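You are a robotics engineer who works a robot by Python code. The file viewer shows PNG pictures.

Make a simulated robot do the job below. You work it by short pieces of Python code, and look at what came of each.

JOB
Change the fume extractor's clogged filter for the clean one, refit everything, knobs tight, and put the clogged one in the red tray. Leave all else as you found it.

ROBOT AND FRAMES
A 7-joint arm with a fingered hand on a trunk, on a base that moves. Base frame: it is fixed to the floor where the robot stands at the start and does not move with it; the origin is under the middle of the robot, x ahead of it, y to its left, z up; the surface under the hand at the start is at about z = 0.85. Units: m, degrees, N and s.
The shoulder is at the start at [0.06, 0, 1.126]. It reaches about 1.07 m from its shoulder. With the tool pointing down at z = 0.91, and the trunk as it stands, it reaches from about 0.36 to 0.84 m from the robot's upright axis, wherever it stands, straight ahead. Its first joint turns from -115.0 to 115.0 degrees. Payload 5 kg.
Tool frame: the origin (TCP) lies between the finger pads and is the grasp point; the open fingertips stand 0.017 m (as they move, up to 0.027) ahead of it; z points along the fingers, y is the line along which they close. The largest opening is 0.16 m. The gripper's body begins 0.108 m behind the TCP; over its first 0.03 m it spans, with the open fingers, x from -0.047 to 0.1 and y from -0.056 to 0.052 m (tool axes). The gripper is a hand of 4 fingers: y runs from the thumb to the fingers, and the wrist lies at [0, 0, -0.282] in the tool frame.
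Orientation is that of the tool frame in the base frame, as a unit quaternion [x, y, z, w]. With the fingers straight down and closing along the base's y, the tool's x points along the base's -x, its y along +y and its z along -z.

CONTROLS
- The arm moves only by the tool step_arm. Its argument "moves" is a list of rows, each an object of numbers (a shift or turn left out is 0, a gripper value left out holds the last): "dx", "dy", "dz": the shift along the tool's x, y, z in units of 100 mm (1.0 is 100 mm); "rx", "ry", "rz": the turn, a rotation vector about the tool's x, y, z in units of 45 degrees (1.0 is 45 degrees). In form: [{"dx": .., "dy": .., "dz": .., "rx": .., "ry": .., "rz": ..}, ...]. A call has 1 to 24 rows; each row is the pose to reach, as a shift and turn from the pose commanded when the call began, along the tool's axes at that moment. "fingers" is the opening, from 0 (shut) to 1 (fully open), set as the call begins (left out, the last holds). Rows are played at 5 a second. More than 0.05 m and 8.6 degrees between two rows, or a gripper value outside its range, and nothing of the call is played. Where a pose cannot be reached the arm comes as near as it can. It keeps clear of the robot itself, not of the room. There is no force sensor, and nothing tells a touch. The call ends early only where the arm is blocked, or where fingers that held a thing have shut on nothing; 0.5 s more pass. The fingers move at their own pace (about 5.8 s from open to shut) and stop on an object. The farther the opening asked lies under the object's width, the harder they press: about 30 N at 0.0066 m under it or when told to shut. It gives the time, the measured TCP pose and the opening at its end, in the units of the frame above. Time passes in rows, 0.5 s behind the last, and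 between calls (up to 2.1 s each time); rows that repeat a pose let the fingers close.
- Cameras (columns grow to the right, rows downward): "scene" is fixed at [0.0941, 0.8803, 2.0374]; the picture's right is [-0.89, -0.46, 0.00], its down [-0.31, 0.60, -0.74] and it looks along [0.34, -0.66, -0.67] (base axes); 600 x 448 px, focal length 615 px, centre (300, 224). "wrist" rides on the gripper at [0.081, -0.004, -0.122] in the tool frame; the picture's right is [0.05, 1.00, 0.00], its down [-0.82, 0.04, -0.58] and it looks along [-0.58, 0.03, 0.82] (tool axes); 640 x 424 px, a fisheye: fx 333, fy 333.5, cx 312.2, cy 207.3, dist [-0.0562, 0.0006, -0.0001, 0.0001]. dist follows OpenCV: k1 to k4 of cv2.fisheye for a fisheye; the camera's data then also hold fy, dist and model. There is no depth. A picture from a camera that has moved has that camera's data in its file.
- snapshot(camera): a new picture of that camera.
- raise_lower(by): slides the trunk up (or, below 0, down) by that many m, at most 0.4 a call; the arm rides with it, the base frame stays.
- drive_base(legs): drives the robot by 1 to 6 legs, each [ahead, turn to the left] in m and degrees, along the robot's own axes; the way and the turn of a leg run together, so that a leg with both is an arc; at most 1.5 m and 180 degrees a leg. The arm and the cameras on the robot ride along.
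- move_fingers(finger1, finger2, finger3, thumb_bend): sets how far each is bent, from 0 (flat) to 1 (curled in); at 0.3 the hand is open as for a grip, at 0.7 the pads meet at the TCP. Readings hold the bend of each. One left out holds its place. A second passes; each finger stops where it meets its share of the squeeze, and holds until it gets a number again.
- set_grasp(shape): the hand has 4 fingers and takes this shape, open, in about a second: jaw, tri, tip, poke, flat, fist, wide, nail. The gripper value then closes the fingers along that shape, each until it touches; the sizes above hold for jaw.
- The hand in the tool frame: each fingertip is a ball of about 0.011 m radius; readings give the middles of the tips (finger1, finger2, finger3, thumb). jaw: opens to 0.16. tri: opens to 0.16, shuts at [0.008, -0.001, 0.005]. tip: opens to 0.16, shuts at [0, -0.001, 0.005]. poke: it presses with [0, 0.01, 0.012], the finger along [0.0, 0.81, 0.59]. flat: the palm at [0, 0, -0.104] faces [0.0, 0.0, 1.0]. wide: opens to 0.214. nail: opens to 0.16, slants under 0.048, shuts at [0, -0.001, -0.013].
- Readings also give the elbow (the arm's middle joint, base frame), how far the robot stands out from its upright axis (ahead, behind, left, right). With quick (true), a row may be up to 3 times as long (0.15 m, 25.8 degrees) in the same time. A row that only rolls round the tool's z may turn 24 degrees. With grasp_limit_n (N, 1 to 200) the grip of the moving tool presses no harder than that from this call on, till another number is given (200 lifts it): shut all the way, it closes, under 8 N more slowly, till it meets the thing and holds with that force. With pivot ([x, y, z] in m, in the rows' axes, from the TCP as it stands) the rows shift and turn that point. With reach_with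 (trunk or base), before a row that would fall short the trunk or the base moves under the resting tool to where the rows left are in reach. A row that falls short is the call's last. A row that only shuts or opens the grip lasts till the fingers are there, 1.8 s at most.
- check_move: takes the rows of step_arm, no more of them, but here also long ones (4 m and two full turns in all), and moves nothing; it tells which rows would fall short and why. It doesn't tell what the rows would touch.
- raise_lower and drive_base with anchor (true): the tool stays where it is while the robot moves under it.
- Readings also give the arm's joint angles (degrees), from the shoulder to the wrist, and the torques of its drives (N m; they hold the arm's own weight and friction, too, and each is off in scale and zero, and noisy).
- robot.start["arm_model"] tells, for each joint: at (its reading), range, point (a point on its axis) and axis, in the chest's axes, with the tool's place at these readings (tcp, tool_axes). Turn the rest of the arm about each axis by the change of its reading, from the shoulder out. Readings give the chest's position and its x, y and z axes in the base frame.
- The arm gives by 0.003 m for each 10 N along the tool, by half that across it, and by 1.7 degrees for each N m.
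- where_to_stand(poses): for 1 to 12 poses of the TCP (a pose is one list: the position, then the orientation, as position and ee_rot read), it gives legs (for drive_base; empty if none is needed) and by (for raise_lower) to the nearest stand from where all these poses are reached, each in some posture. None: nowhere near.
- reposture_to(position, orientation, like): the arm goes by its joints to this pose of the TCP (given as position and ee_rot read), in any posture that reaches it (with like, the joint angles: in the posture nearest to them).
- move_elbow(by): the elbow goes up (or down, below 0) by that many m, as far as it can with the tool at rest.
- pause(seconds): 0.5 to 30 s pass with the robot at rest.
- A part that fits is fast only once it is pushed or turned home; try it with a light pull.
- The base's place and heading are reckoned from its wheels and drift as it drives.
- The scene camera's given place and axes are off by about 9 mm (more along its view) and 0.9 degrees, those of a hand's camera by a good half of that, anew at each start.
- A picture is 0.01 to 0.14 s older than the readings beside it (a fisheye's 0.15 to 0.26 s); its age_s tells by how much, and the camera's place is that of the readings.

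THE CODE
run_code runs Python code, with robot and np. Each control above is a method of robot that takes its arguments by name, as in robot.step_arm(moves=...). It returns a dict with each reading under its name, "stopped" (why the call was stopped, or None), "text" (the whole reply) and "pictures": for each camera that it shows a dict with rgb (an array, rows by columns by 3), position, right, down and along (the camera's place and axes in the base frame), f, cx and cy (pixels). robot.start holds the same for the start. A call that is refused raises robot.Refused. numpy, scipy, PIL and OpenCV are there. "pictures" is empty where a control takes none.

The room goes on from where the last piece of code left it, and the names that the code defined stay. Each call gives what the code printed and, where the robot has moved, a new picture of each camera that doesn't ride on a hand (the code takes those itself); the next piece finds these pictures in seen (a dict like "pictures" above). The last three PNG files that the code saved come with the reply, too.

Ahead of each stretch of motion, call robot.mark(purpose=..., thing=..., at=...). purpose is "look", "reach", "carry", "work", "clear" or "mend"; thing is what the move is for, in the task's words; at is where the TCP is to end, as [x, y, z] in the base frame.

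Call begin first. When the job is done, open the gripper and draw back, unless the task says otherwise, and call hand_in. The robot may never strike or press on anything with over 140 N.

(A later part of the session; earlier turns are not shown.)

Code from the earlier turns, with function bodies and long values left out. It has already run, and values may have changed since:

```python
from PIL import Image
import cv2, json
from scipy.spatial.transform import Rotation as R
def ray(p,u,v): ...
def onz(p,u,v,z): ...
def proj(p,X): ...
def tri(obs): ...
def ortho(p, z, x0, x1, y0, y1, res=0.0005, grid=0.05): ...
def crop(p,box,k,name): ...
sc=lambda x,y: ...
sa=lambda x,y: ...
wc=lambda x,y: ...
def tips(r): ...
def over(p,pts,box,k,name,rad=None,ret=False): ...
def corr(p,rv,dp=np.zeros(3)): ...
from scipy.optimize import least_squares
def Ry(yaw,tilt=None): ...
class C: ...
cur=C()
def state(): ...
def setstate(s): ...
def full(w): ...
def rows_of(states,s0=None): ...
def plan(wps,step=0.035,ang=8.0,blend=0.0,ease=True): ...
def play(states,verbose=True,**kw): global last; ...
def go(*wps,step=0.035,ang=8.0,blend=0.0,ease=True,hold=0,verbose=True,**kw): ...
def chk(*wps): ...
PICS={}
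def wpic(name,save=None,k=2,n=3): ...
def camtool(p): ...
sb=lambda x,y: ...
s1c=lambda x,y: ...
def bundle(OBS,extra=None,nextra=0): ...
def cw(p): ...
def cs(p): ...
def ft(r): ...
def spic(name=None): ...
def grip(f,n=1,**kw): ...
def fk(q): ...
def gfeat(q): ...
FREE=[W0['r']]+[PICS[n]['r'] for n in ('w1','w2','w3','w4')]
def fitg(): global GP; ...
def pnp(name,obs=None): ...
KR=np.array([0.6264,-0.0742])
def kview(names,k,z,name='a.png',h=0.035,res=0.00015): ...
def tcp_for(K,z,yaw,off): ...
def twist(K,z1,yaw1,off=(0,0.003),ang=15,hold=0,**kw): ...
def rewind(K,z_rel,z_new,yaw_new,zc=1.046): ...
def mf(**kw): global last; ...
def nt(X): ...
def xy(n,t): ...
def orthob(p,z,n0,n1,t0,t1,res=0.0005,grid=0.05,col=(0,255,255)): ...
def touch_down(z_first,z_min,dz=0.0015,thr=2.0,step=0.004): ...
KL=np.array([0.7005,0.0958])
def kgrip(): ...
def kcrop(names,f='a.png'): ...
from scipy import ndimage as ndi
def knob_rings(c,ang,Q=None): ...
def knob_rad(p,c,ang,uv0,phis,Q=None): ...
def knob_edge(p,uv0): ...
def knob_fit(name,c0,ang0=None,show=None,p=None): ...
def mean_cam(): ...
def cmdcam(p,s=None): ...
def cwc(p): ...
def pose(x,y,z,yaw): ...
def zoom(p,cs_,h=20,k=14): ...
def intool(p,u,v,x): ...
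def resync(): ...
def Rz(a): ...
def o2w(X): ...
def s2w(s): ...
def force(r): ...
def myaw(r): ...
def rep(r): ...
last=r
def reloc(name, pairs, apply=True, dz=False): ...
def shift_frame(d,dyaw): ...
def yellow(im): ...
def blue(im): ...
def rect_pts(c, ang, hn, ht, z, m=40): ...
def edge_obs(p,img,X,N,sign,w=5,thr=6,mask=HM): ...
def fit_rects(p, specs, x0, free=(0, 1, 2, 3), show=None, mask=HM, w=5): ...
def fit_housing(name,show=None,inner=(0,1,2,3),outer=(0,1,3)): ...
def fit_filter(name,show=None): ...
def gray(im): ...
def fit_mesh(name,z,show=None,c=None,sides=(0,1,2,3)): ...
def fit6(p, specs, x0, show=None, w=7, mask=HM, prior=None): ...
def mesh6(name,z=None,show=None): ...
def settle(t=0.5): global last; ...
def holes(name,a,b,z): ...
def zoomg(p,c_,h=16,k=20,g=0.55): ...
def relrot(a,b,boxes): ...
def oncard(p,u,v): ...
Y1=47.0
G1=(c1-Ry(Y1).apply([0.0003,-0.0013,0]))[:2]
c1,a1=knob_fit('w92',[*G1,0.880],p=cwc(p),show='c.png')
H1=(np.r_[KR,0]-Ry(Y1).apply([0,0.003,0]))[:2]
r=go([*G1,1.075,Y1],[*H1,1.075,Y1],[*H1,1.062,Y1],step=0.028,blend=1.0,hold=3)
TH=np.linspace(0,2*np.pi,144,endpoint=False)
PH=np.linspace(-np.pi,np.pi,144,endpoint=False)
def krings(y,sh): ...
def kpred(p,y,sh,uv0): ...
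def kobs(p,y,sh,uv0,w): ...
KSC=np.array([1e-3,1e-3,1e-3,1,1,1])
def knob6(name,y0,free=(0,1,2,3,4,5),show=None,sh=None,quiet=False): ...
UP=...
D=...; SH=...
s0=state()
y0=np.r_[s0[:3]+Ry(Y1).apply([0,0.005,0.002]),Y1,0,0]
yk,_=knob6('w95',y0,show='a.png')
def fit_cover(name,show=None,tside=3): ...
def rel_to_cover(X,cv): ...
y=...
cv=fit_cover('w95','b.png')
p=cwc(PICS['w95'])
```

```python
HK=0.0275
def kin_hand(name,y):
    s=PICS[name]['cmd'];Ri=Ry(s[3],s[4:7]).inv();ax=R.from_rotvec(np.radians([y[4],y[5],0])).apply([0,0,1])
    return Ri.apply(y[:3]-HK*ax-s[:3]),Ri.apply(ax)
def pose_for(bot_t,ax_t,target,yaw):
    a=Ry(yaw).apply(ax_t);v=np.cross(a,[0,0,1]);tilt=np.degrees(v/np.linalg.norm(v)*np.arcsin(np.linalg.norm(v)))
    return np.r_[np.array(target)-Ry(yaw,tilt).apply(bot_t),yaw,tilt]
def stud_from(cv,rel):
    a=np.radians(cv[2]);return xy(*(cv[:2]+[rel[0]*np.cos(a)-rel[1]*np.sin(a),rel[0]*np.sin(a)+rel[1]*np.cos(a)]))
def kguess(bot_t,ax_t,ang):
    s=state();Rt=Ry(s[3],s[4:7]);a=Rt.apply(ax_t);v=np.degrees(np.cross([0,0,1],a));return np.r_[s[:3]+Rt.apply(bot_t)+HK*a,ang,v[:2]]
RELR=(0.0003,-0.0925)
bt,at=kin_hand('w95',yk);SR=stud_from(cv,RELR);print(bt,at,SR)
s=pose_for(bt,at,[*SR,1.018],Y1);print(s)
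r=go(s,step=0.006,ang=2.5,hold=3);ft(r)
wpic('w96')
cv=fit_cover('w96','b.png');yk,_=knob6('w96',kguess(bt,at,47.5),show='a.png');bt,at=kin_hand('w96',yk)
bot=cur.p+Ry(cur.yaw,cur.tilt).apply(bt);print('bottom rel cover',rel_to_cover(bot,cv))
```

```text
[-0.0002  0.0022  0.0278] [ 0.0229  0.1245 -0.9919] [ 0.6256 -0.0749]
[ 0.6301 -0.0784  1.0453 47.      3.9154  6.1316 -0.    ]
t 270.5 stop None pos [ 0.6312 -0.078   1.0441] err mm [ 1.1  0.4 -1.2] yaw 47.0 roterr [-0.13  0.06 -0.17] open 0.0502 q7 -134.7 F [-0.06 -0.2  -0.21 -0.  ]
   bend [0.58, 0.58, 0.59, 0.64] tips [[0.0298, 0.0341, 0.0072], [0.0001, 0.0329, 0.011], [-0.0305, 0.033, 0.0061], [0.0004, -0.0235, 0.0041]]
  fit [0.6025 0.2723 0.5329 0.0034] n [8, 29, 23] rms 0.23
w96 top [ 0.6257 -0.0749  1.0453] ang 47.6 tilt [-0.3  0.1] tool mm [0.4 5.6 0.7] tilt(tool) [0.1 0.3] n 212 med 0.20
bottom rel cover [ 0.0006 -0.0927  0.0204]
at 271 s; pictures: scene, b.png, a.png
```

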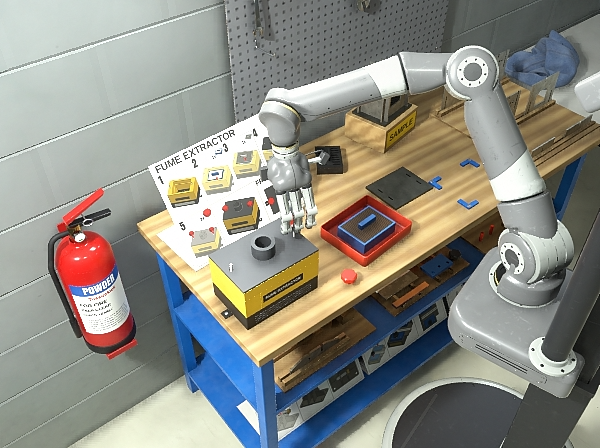

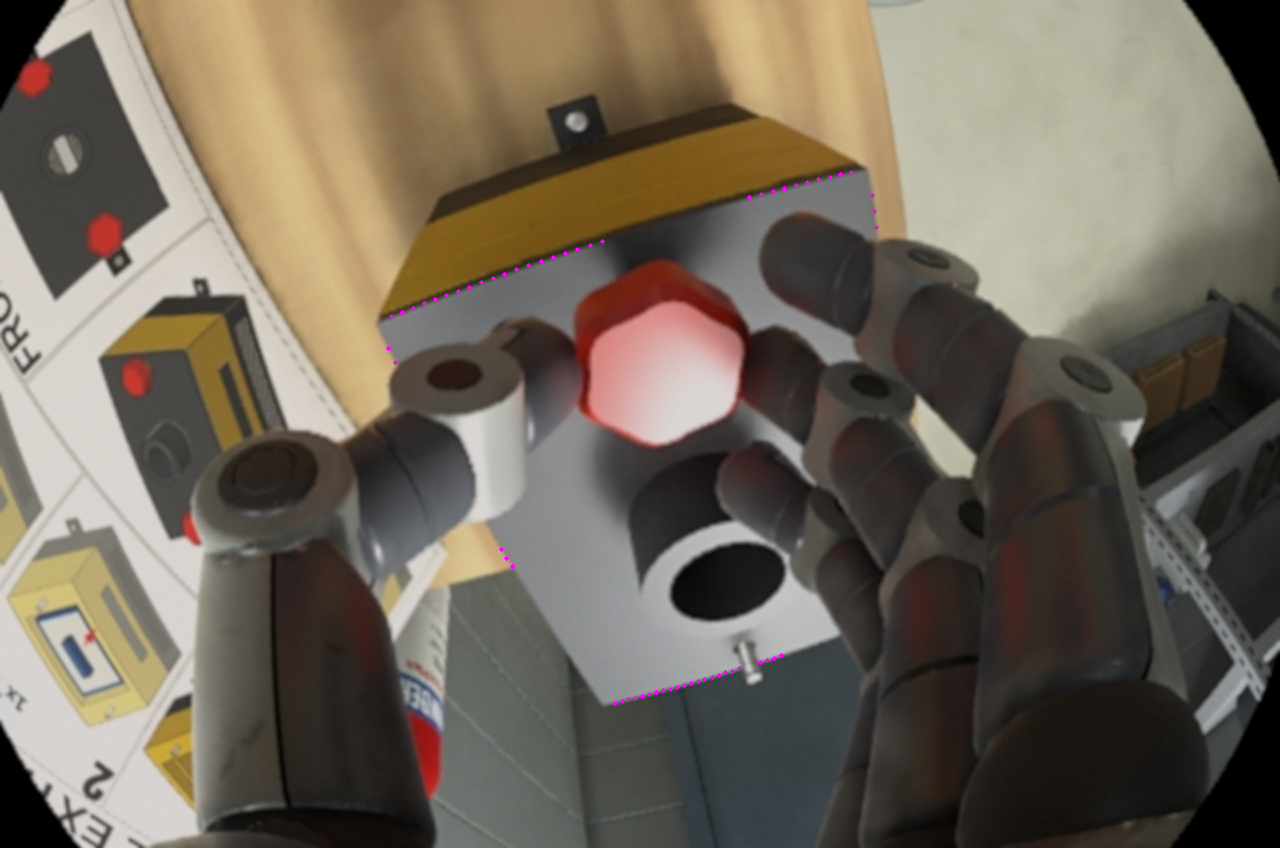

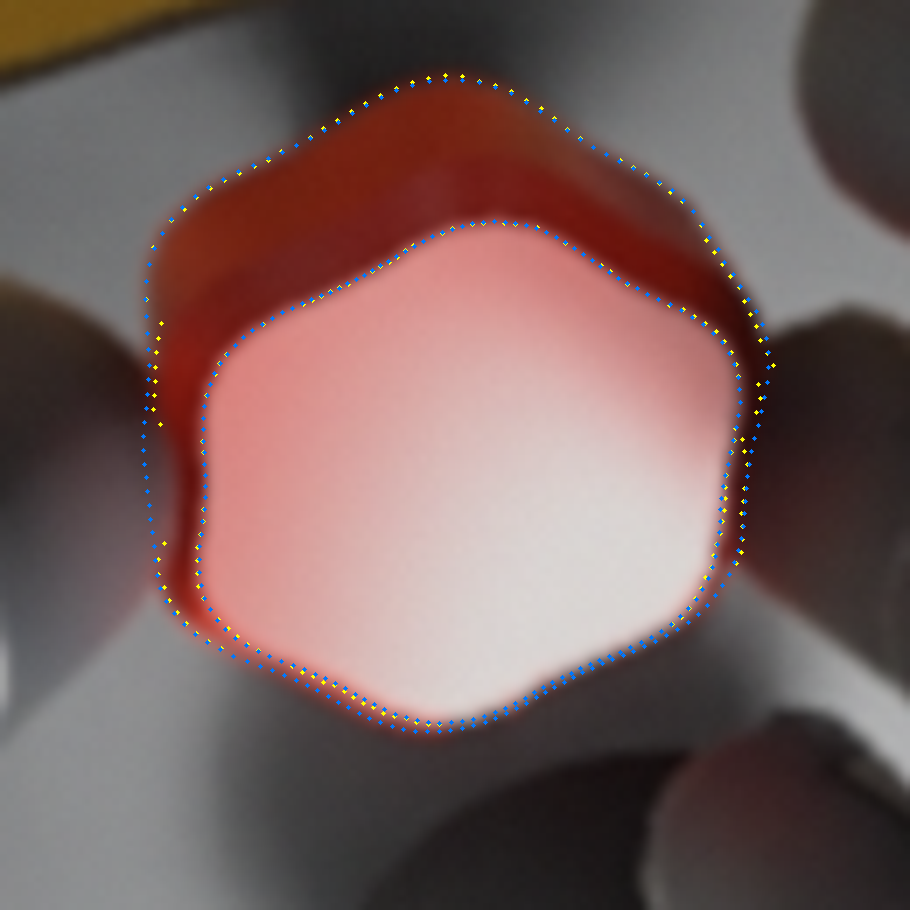

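```python
def kcheck(name,ang,show=None,tside=3):
    global bt,at
    wpic(name);cv=fit_cover(name,tside=tside);yk,_=knob6(name,kguess(bt,at,ang),show=show);bt,at=kin_hand(name,yk)
    bot=cur.p+Ry(cur.yaw,cur.tilt).apply(bt);print('   bottom rel cover',rel_to_cover(bot,cv));return yk,cv
s=state();s[2]-=0.009;s[:2]+=xy(-0.0002,0.0001)
r=go(s,step=0.0025,ease=False,hold=1)
kcheck('w97',47.5,'a.png')
if force(r)[2]>-2.5:
    print(touch_down(cur.p[2]-0.008,cur.p[2]-0.0141,thr=2.5,step=0.003));ft(last)
    kcheck('w98',47.5,'a.png')
```

```text
t 271.7 stop None pos [ 0.6309 -0.0779  1.0366] err mm [0.9 0.3 0.3] yaw 47.0 roterr [-0.13  0.06 -0.17] open 0.0502 q7 -134.0 F [ 0.04  0.29  0.69 -0.04]
  fit [0.6035 0.2723 0.473  0.0003] n [8, 26, 24] rms 0.26
w97 top [ 0.6253 -0.0749  1.0364] ang 47.4 tilt [ 1.5 -1.9] tool mm [0.7 5.6 0.6] tilt(tool) [ 0.4 -2.4] n 224 med 0.19
   bottom rel cover [-0.     -0.0917  0.0146]
t 272.5 stop None pos [ 0.6299 -0.0788  1.0285] err mm [-0.1 -0.6  0.2] yaw 47.0 roterr [-0.13  0.06 -0.17] open 0.0502 q7 -133.3 F [-0.1  -0.87  0.42  0.03]
t 273.2 stop None pos [ 0.6297 -0.0786  1.0281] err mm [-0.3 -0.4  1.3] yaw 47.0 roterr [-0.13  0.06 -0.17] open 0.0502 q7 -133.2 F [-0.72 -0.7  -0.29  0.03]
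t 273.6 stop None pos [ 0.6317 -0.0785  1.0257] err mm [ 1.7 -0.3  0.4] yaw 47.0 roterr [-0.13  0.06 -0.17] open 0.0503 q7 -133.2 F [-1.4  -2.72  0.33 -0.  ]
t 274.2 stop None pos [ 0.6318 -0.0786  1.0253] err mm [ 1.8 -0.4  1.5] yaw 47.0 roterr [-0.03  0.1  -0.18] open 0.0499 q7 -133.2 F [-1.42 -3.13 -2.21  0.02]
True
   bend [0.58, 0.57, 0.59, 0.64] tips [[0.0298, 0.0341, 0.0072], [0.0001, 0.0329, 0.011], [-0.0305, 0.033, 0.0061], [0.0004, -0.0235, 0.0041]]
  fit [ 0.6025  0.2718  0.4729 -0.0003] n [8, 21, 24] rms 0.18
w98 top [ 0.6254 -0.0744  1.0242] ang 47.7 tilt [ 0.3 -0.1] tool mm [0.3 5.9 0.3] tilt(tool) [-0.1 -0.2] n 209 med 0.12
   bottom rel cover [ 0.0003 -0.0916  0.0029]
at 274 s; pictures: scene, a.png
```

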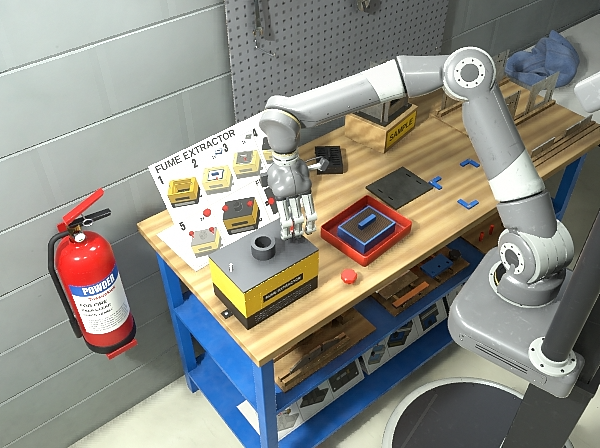

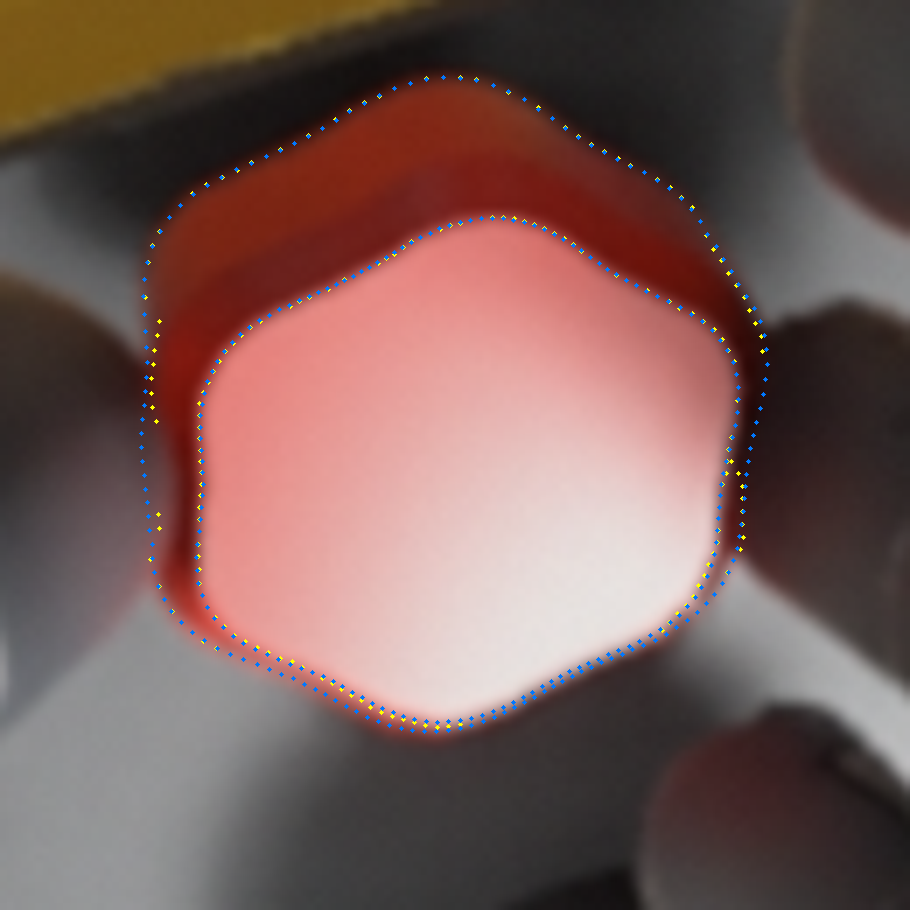

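```python
KR2=np.array([0.6255,-0.074])
robot.mark(purpose='reach',thing='right knob',at=[*KR2,1.0235])
s=state();s[2]+=0.001
r=go(s,ease=False,hold=2,fingers=0.33);ft(r)
r=go([*KR2,1.0238,47.7],step=0.004,ang=3,ease=False,hold=1)
wpic('w99');FREE.append(PICS['w99']['r']);fitg()
yk,_=knob6('w99',[*KR2,1.0245,47.7,0,0]);cv=fit_cover('w99');print('top rel cover',rel_to_cover(yk[:3],cv))
assert np.linalg.norm(yk[:2]-KR2)<0.003 and abs(yk[3]-47.7)<10
r=kgrip()
robot.mark(purpose='work',thing='right knob',at=[*KR2,1.0225])
r=twist(KR2,1.0225,-252.3,off=(0,0.001),hold=1);ft(r);wpic('w100')
kcrop(['w99','w100'])
```

```text
t 275.3 stop None pos [ 0.6303 -0.0792  1.0256] err mm [ 0.3 -1.   0.8] yaw 47.0 roterr [-0.03  0.1  -0.18] open 0.0558 q7 -133.0 F [ 0.14 -0.08  0.4  -0.06]
   bend [0.54, 0.54, 0.54, 0.58] tips [[0.0306, 0.0418, 0.0068], [-0.0009, 0.0411, 0.0068], [-0.0306, 0.0418, 0.0055], [-0.0001, -0.0364, 0.0042]]
t 276.3 stop None pos [ 0.6249 -0.0743  1.0242] err mm [-0.6 -0.3  0.4] yaw 47.7 roterr [ 0.15 -0.06  0.05] open 0.0529 q7 -126.4 F [ 0.07 -0.58 -0.06 -0.03]
w99 top [ 0.6256 -0.0732  1.0271] ang 47.4 tilt [-0.7 -1.4] tool mm [-0.7  0.4 -3.3] tilt(tool) [ 1.5 -0.4] n 213 med 0.19
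  fit [0.6036 0.2734 0.639  0.0011] n [3, 19, 25] rms 0.41
top rel cover [-0.0014 -0.0921  0.032 ]
t 277.4 stop None pos [ 0.6284 -0.0747  1.0259] err mm [ 2.9 -0.7  2.1] yaw 47.7 roterr [0.36 0.04 0.05] open 0.0318 q7 -126.8 F [-3.88  1.73 -3.48  0.04]
   bend [0.71, 0.59, 0.72, 0.64] tips [[0.0295, 0.0074, 0.0033], [0.0006, 0.0295, 0.0107], [-0.0303, 0.0061, 0.0035], [0.0009, -0.027, 0.0049]]
t 282.0 stop None pos [ 0.6255 -0.0744  1.024 ] err mm [-0.9 -0.7  1.5] yaw -252.3 roterr [ 0.25 -0.04 -0.14] open 0.0298 q7 153.9 F [-2.41 -1.04 -2.81 -0.02]
   bend [0.72, 0.59, 0.72, 0.62] tips [[0.0297, 0.0058, 0.0047], [0.0004, 0.0282, 0.0121], [-0.0303, 0.0061, 0.0035], [-0.0001, -0.027, 0.0027]]
at 282 s; pictures: scene, a.png
```

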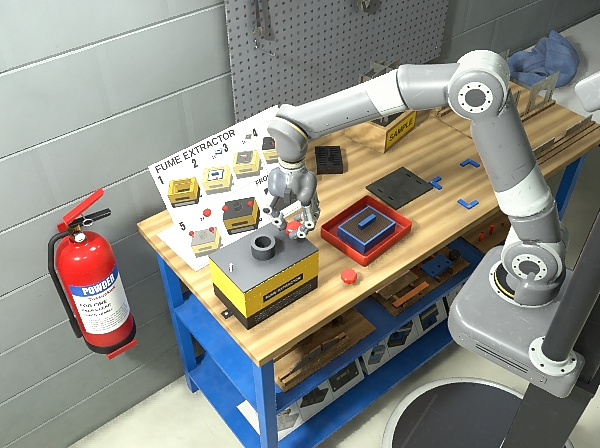

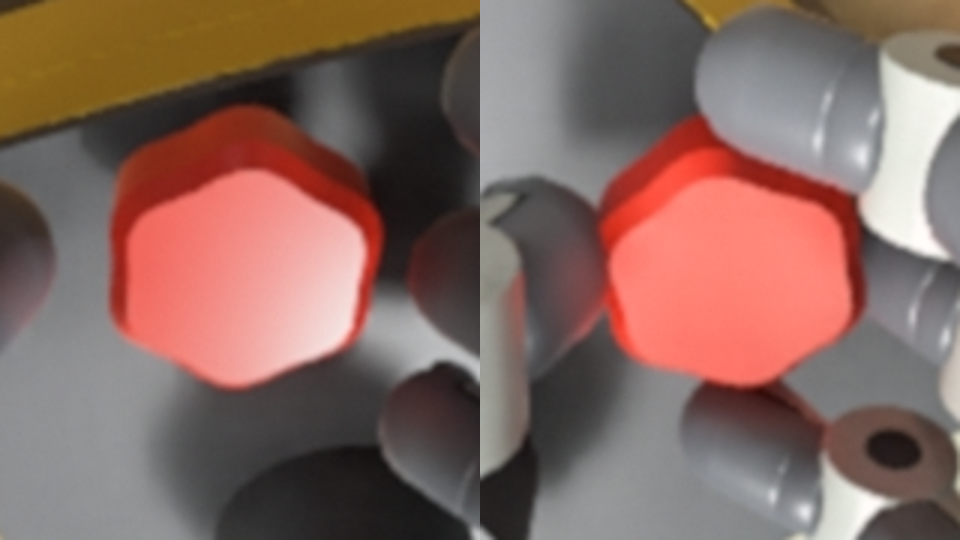

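```python
print(state(), KR2)
p=wpic('w101',save='w101.png')
yk,_=knob6('w101',[0.6255,-0.074,1.025,59,0,0],show='k101.png')
rep(last); ft(last)
```

```text
[   0.6265   -0.0737    1.0225 -252.3       0.        0.        0.    ] [ 0.6255 -0.074 ]
w101 top [ 0.624  -0.0721  1.0241] ang 62.7 tilt [ 0.6 -0.7] tool mm [-2.3  1.8 -1.6] tilt(tool) [ 0.9 -0.4] n 187 med 0.18
t 282.0 stop None pos [ 0.6255 -0.0744  1.024 ] err mm [-0.9 -0.7  1.5] yaw -252.3 roterr [ 0.25 -0.04 -0.14] open 0.0298 q7 153.9 F [-2.41 -1.04 -2.81 -0.02]
   bend [0.72, 0.59, 0.72, 0.62] tips [[0.0297, 0.0058, 0.0047], [0.0004, 0.0282, 0.0121], [-0.0303, 0.0061, 0.0035], [-0.0001, -0.027, 0.0027]]
at 282 s; pictures: w101.png, k101.png
```

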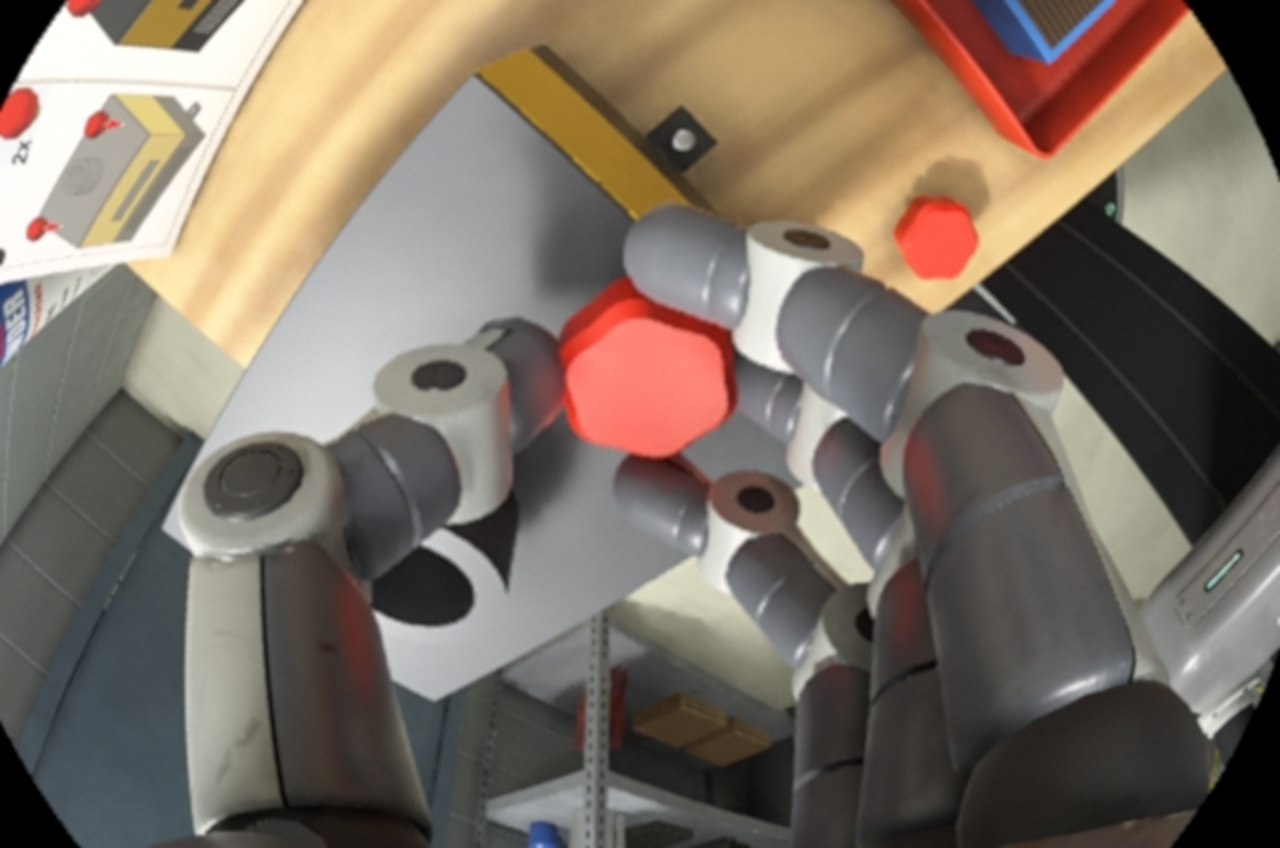

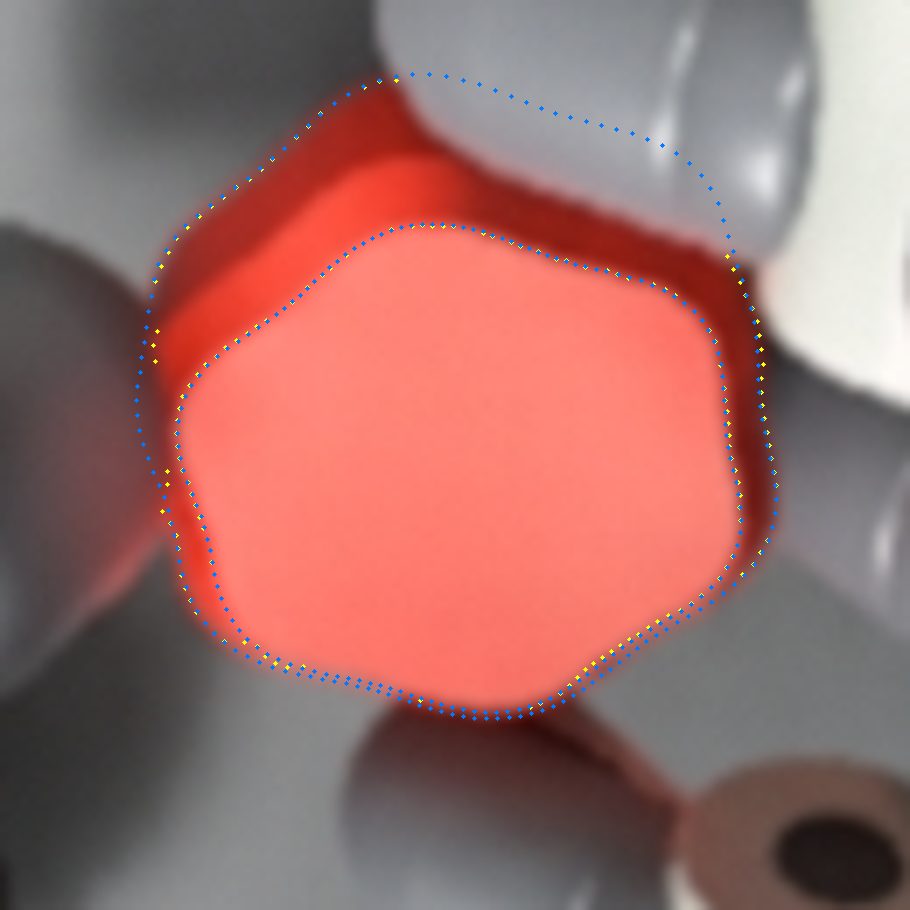

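```python
robot.mark(purpose='reach',thing='right knob',at=[*KR2,1.0225])
r=rewind(KR2,1.0235,1.0228,61.0)
settle()
wpic('w102'); yk,_=knob6('w102',[0.6255,-0.074,1.024,61,0,0],show='k102.png'); cv=fit_cover('w102'); print(rel_to_cover(yk[:3],cv))
```

```text
t 283.3 stop None pos [ 0.625  -0.0745  1.0233] err mm [-0.5 -0.5 -0.2] yaw -252.3 roterr [-0.03  0.16 -0.14] open 0.0571 q7 153.8 F [ 0.12  0.27 -0.36  0.  ]
t 287.6 stop None pos [ 0.6253 -0.0738  1.0219] err mm [-0.2  0.2 -0.9] yaw 61.0 roterr [ 0.06 -0.1   0.14] open 0.0533 q7 -139.6 F [-0.01  0.47  0.38 -0.01]
t 288.1 stop None pos [ 0.6251 -0.0738  1.0223] err mm [-0.4  0.2 -0.5] yaw 61.0 roterr [-0.06  0.1   0.08] open 0.0533 q7 -139.5 F [ 0.25  0.25  0.29 -0.1 ]
w102 top [ 0.626  -0.073   1.0263] ang 62.3 tilt [ 0.2 -0.5] tool mm [-1.2  0.  -3.5] tilt(tool) [ 0.4 -0.4] n 231 med 0.11
  fit [0.6026 0.2733 0.2867 0.0024] n [3, 19, 38] rms 0.16
[ 0.0004 -0.0917  0.0298]
at 288 s; pictures: scene, k102.png
```

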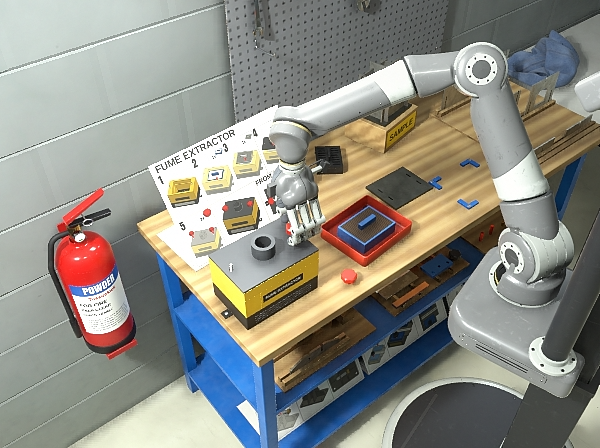

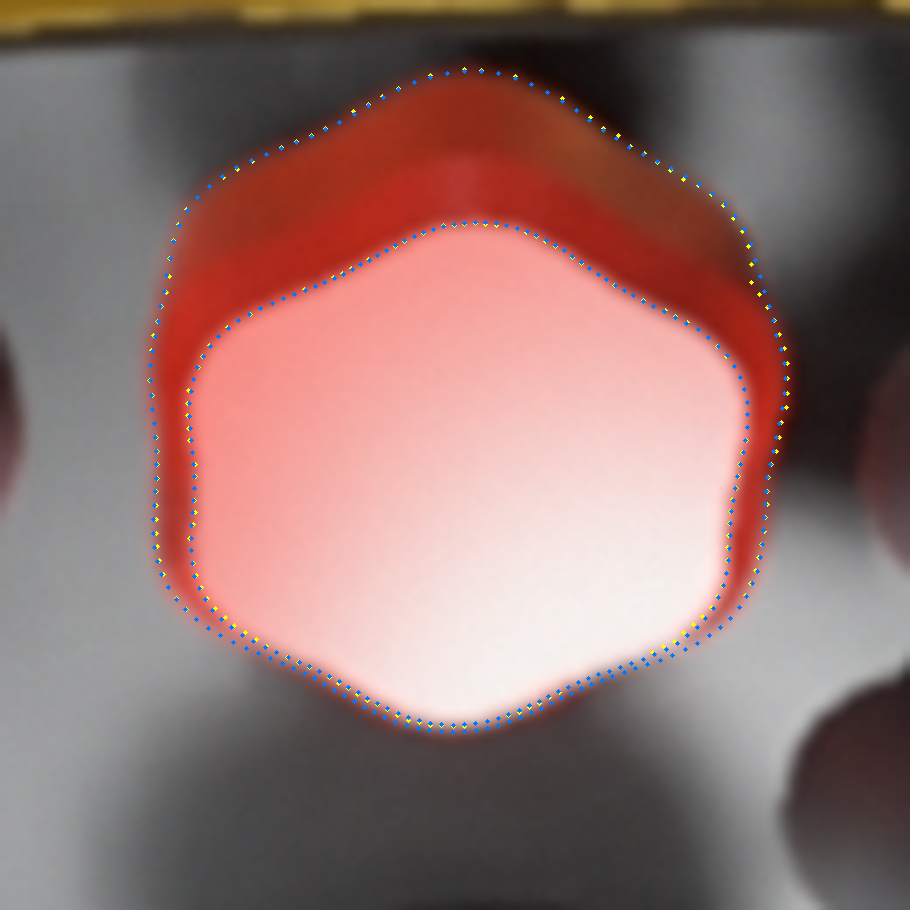

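```python
robot.mark(purpose='work',thing='right knob',at=[*KR2,1.0218])
kgrip()
r=twist(KR2,1.0218,-254,off=(0,0.001),hold=1)
wpic('w103'); yk,_=knob6('w103',[0.6245,-0.073,1.023,60,0,0],show='k103.png')
```

```text
t 289.3 stop None pos [ 0.627  -0.075   1.0231] err mm [ 1.5 -1.   0.3] yaw 61.0 roterr [ 0.1   0.06 -0.02] open 0.0308 q7 -139.7 F [-3.02  1.23 -3.9   0.06]
   bend [0.72, 0.59, 0.72, 0.64] tips [[0.0305, 0.0072, 0.0047], [-0.0005, 0.0304, 0.011], [-0.0301, 0.0062, 0.0026], [0.0001, -0.0274, 0.0051]]
t 294.4 stop None pos [ 0.6278 -0.0748  1.0223] err mm [ 1.4 -1.1  0.5] yaw -254.0 roterr [-0.16 -0.02 -0.06] open 0.0305 q7 154.7 F [-0.    1.18  0.19  0.07]
w103 top [ 0.6244 -0.0714  1.0242] ang 63.0 tilt [ 1.  -0.9] tool mm [-2.8  1.4 -2.4] tilt(tool) [ 1.1 -0.7] n 197 med 0.19
at 294 s; pictures: scene, k103.png
```

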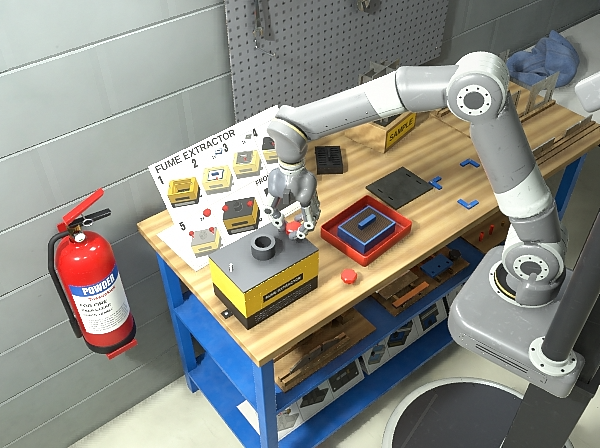

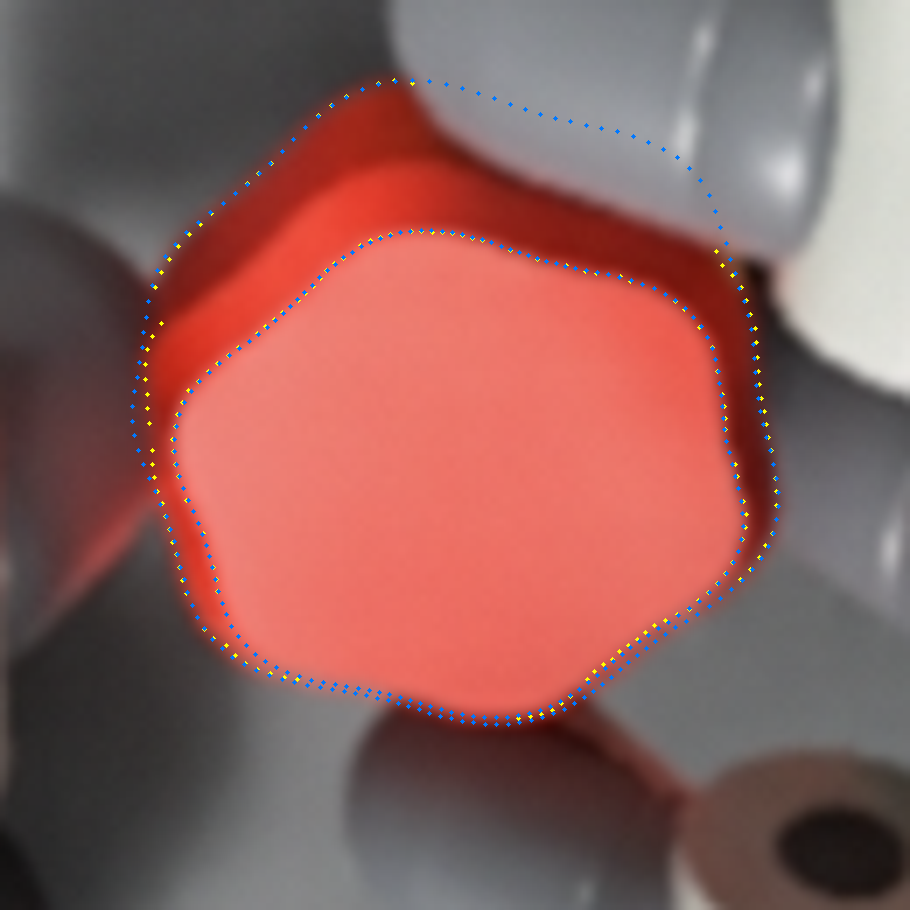

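```python
robot.mark(purpose='reach',thing='right knob',at=[*KR2,1.0222])
r=rewind(KR2,1.0222,1.0222,62.0)
settle()
wpic('w104',save='w104.png'); yk,_=knob6('w104',[0.6255,-0.074,1.024,61,0,0],show='k104.png'); cv=fit_cover('w104'); print(rel_to_cover(yk[:3],cv))
```

```text
t 295.7 stop None pos [ 0.6257 -0.0742  1.0225] err mm [ 0.2 -0.2  0.3] yaw -254.0 roterr [-0.18  0.14  0.1 ] open 0.0523 q7 154.6 F [ 0.02  0.28  0.13 -0.02]
t 300.0 stop None pos [ 0.6249 -0.0747  1.0216] err mm [-0.6 -0.7 -0.6] yaw 62.0 roterr [-0.22  0.14  0.01] open 0.0525 q7 -141.3 F [ 0.33  0.11 -0.11 -0.08]
t 300.5 stop None pos [ 0.625  -0.0746  1.0212] err mm [-0.5 -0.6 -1. ] yaw 62.0 roterr [-0.16  0.04 -0.25] open 0.0525 q7 -141.1 F [ 0.34 -0.26  0.04 -0.08]
w104 top [ 0.6267 -0.073   1.0254] ang 63.0 tilt [ 0.3 -0.5] tool mm [-1.5 -0.6 -3.2] tilt(tool) [ 0.3 -0.4] n 234 med 0.20
  fit [0.6024 0.2733 0.6502 0.0034] n [3, 18, 39] rms 0.19
[ 0.0008 -0.0914  0.0281]
at 300 s; pictures: scene, w104.png, k104.png
```

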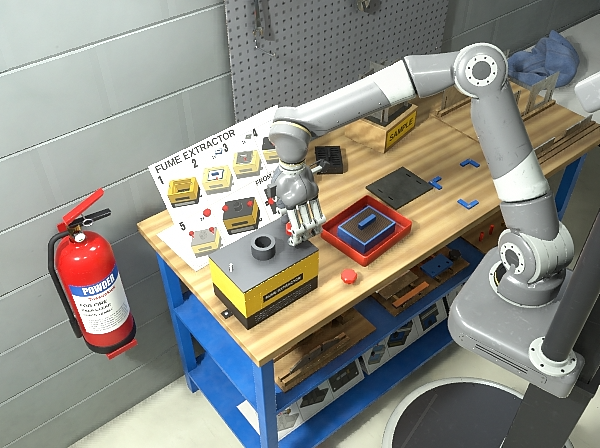

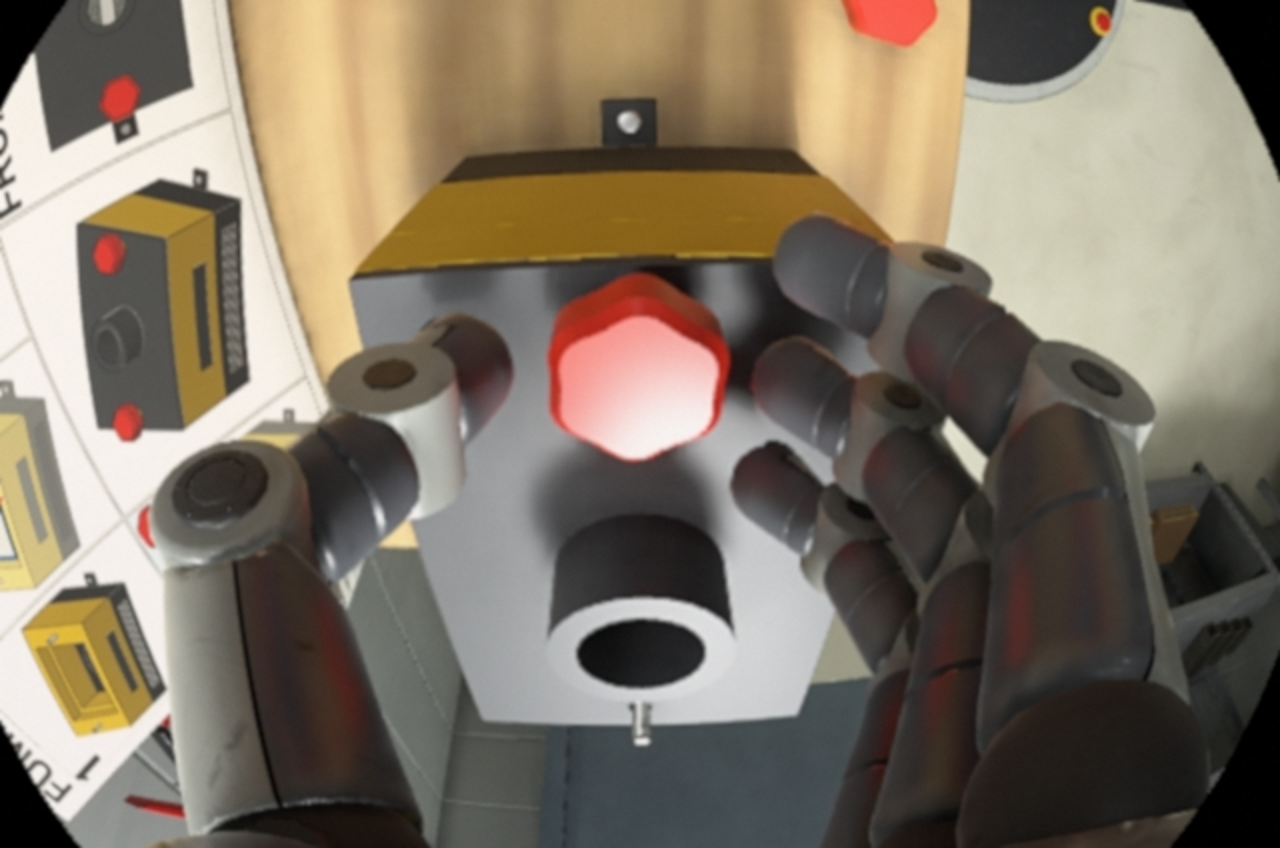

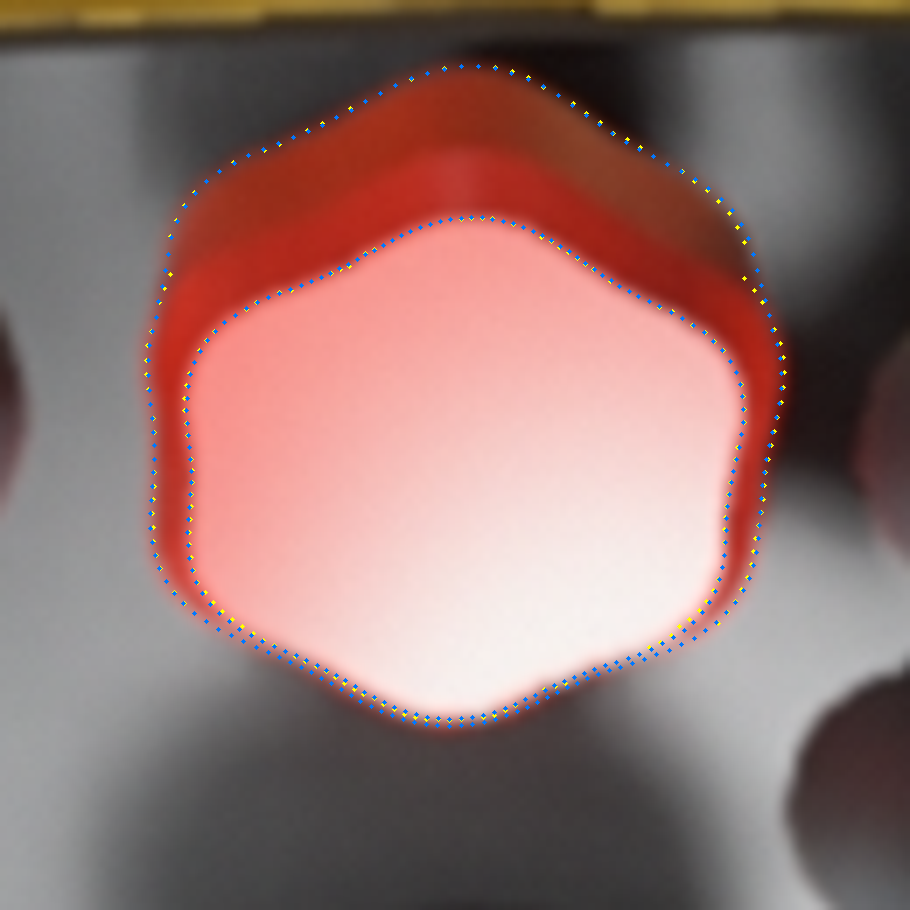

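```python
robot.mark(purpose='work',thing='right knob',at=[*KR2,1.0210])
kgrip()
r=twist(KR2,1.0210,-265,off=(0,0.001),hold=1)
wpic('w105'); yk,_=knob6('w105',[0.6245,-0.072,1.023,52,0,0],show='k105.png'); ft(r)
```

```text
t 301.7 stop None pos [ 0.6268 -0.0741  1.0233] err mm [ 1.3 -0.1  1.1] yaw 62.0 roterr [-0.12  0.2  -0.35] open 0.0306 q7 -141.4 F [-4.11  1.77 -2.64  0.08]
   bend [0.72, 0.59, 0.72, 0.63] tips [[0.0305, 0.0073, 0.0048], [0.0002, 0.0298, 0.0101], [-0.0305, 0.0073, 0.0037], [-0.0002, -0.0276, 0.0054]]
t 306.7 stop None pos [ 0.628  -0.0746  1.021 ] err mm [ 1.5 -0.7  0. ] yaw -265.0 roterr [-0.18  0.32 -0.13] open 0.0293 q7 164.8 F [-1.92 -0.18  2.97  0.07]
w105 top [ 0.6243 -0.0727  1.0245] ang 48.4 tilt [ 0.8 -0.8] tool mm [-1.4  2.  -3.5] tilt(tool) [ 0.9 -0.7] n 198 med 0.19
   bend [0.72, 0.6, 0.72, 0.62] tips [[0.0304, 0.0055, 0.0034], [-0.0005, 0.0291, 0.0109], [-0.03, 0.0064, 0.0042], [-0.0001, -0.0268, 0.0032]]
at 307 s; pictures: scene, k105.png
```

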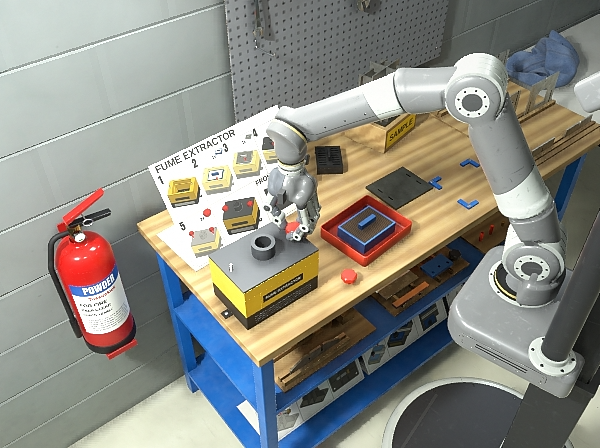

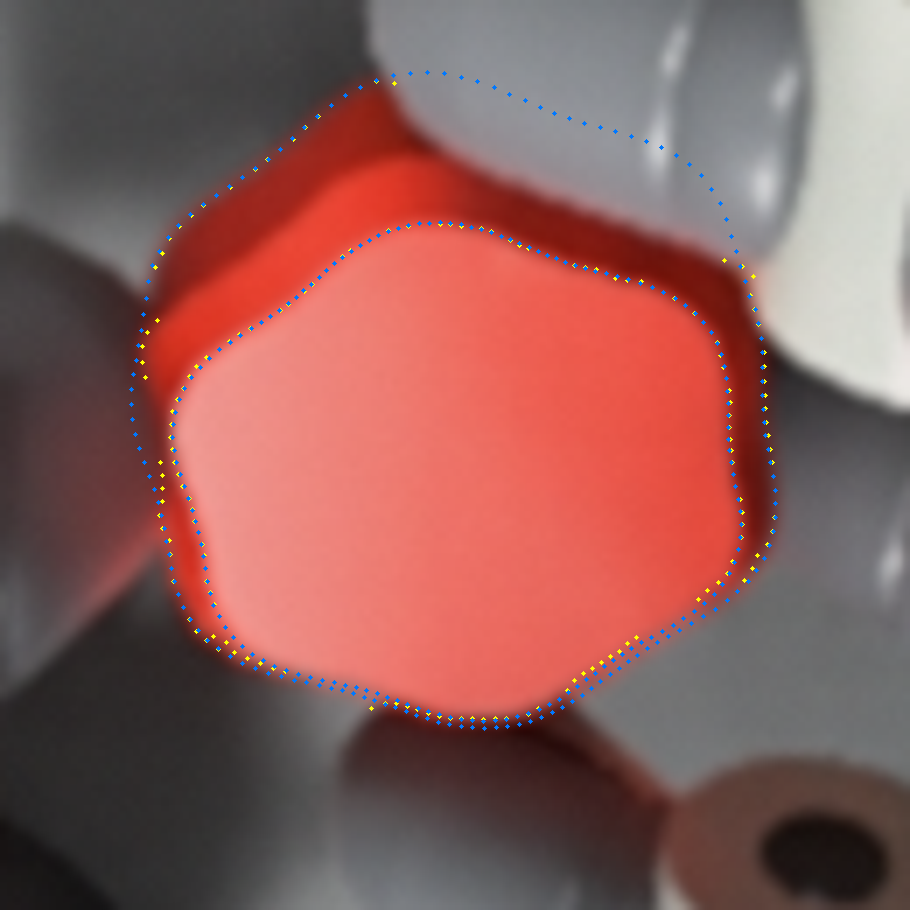

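```python
s=state(); s[2]+=0.003
robot.mark(purpose='work',thing='right knob (light pull)',at=list(s[:3]))
r=go(s,ease=False,step=0.0015,hold=2); ft(r)
wpic('w106'); yk,_=knob6('w106',[0.6245,-0.072,1.025,48,0,0],show='k106.png')
```

```text
t 307.5 stop None pos [ 0.6278 -0.0747  1.0214] err mm [ 1.3 -0.8 -2.6] yaw -265.0 roterr [-0.18  0.32  0.03] open 0.0294 q7 164.6 F [-3.87 -1.11  6.71  0.  ]
   bend [0.72, 0.6, 0.72, 0.62] tips [[0.0304, 0.0055, 0.0034], [-0.0005, 0.0291, 0.0109], [-0.03, 0.0064, 0.0042], [0.0005, -0.027, 0.0039]]
w106 top [ 0.6244 -0.0726  1.0272] ang 48.5 tilt [ 1. -1.] tool mm [-1.4  1.9 -3.2] tilt(tool) [ 1.  -0.9] n 205 med 0.18
at 308 s; pictures: scene, k106.png
```

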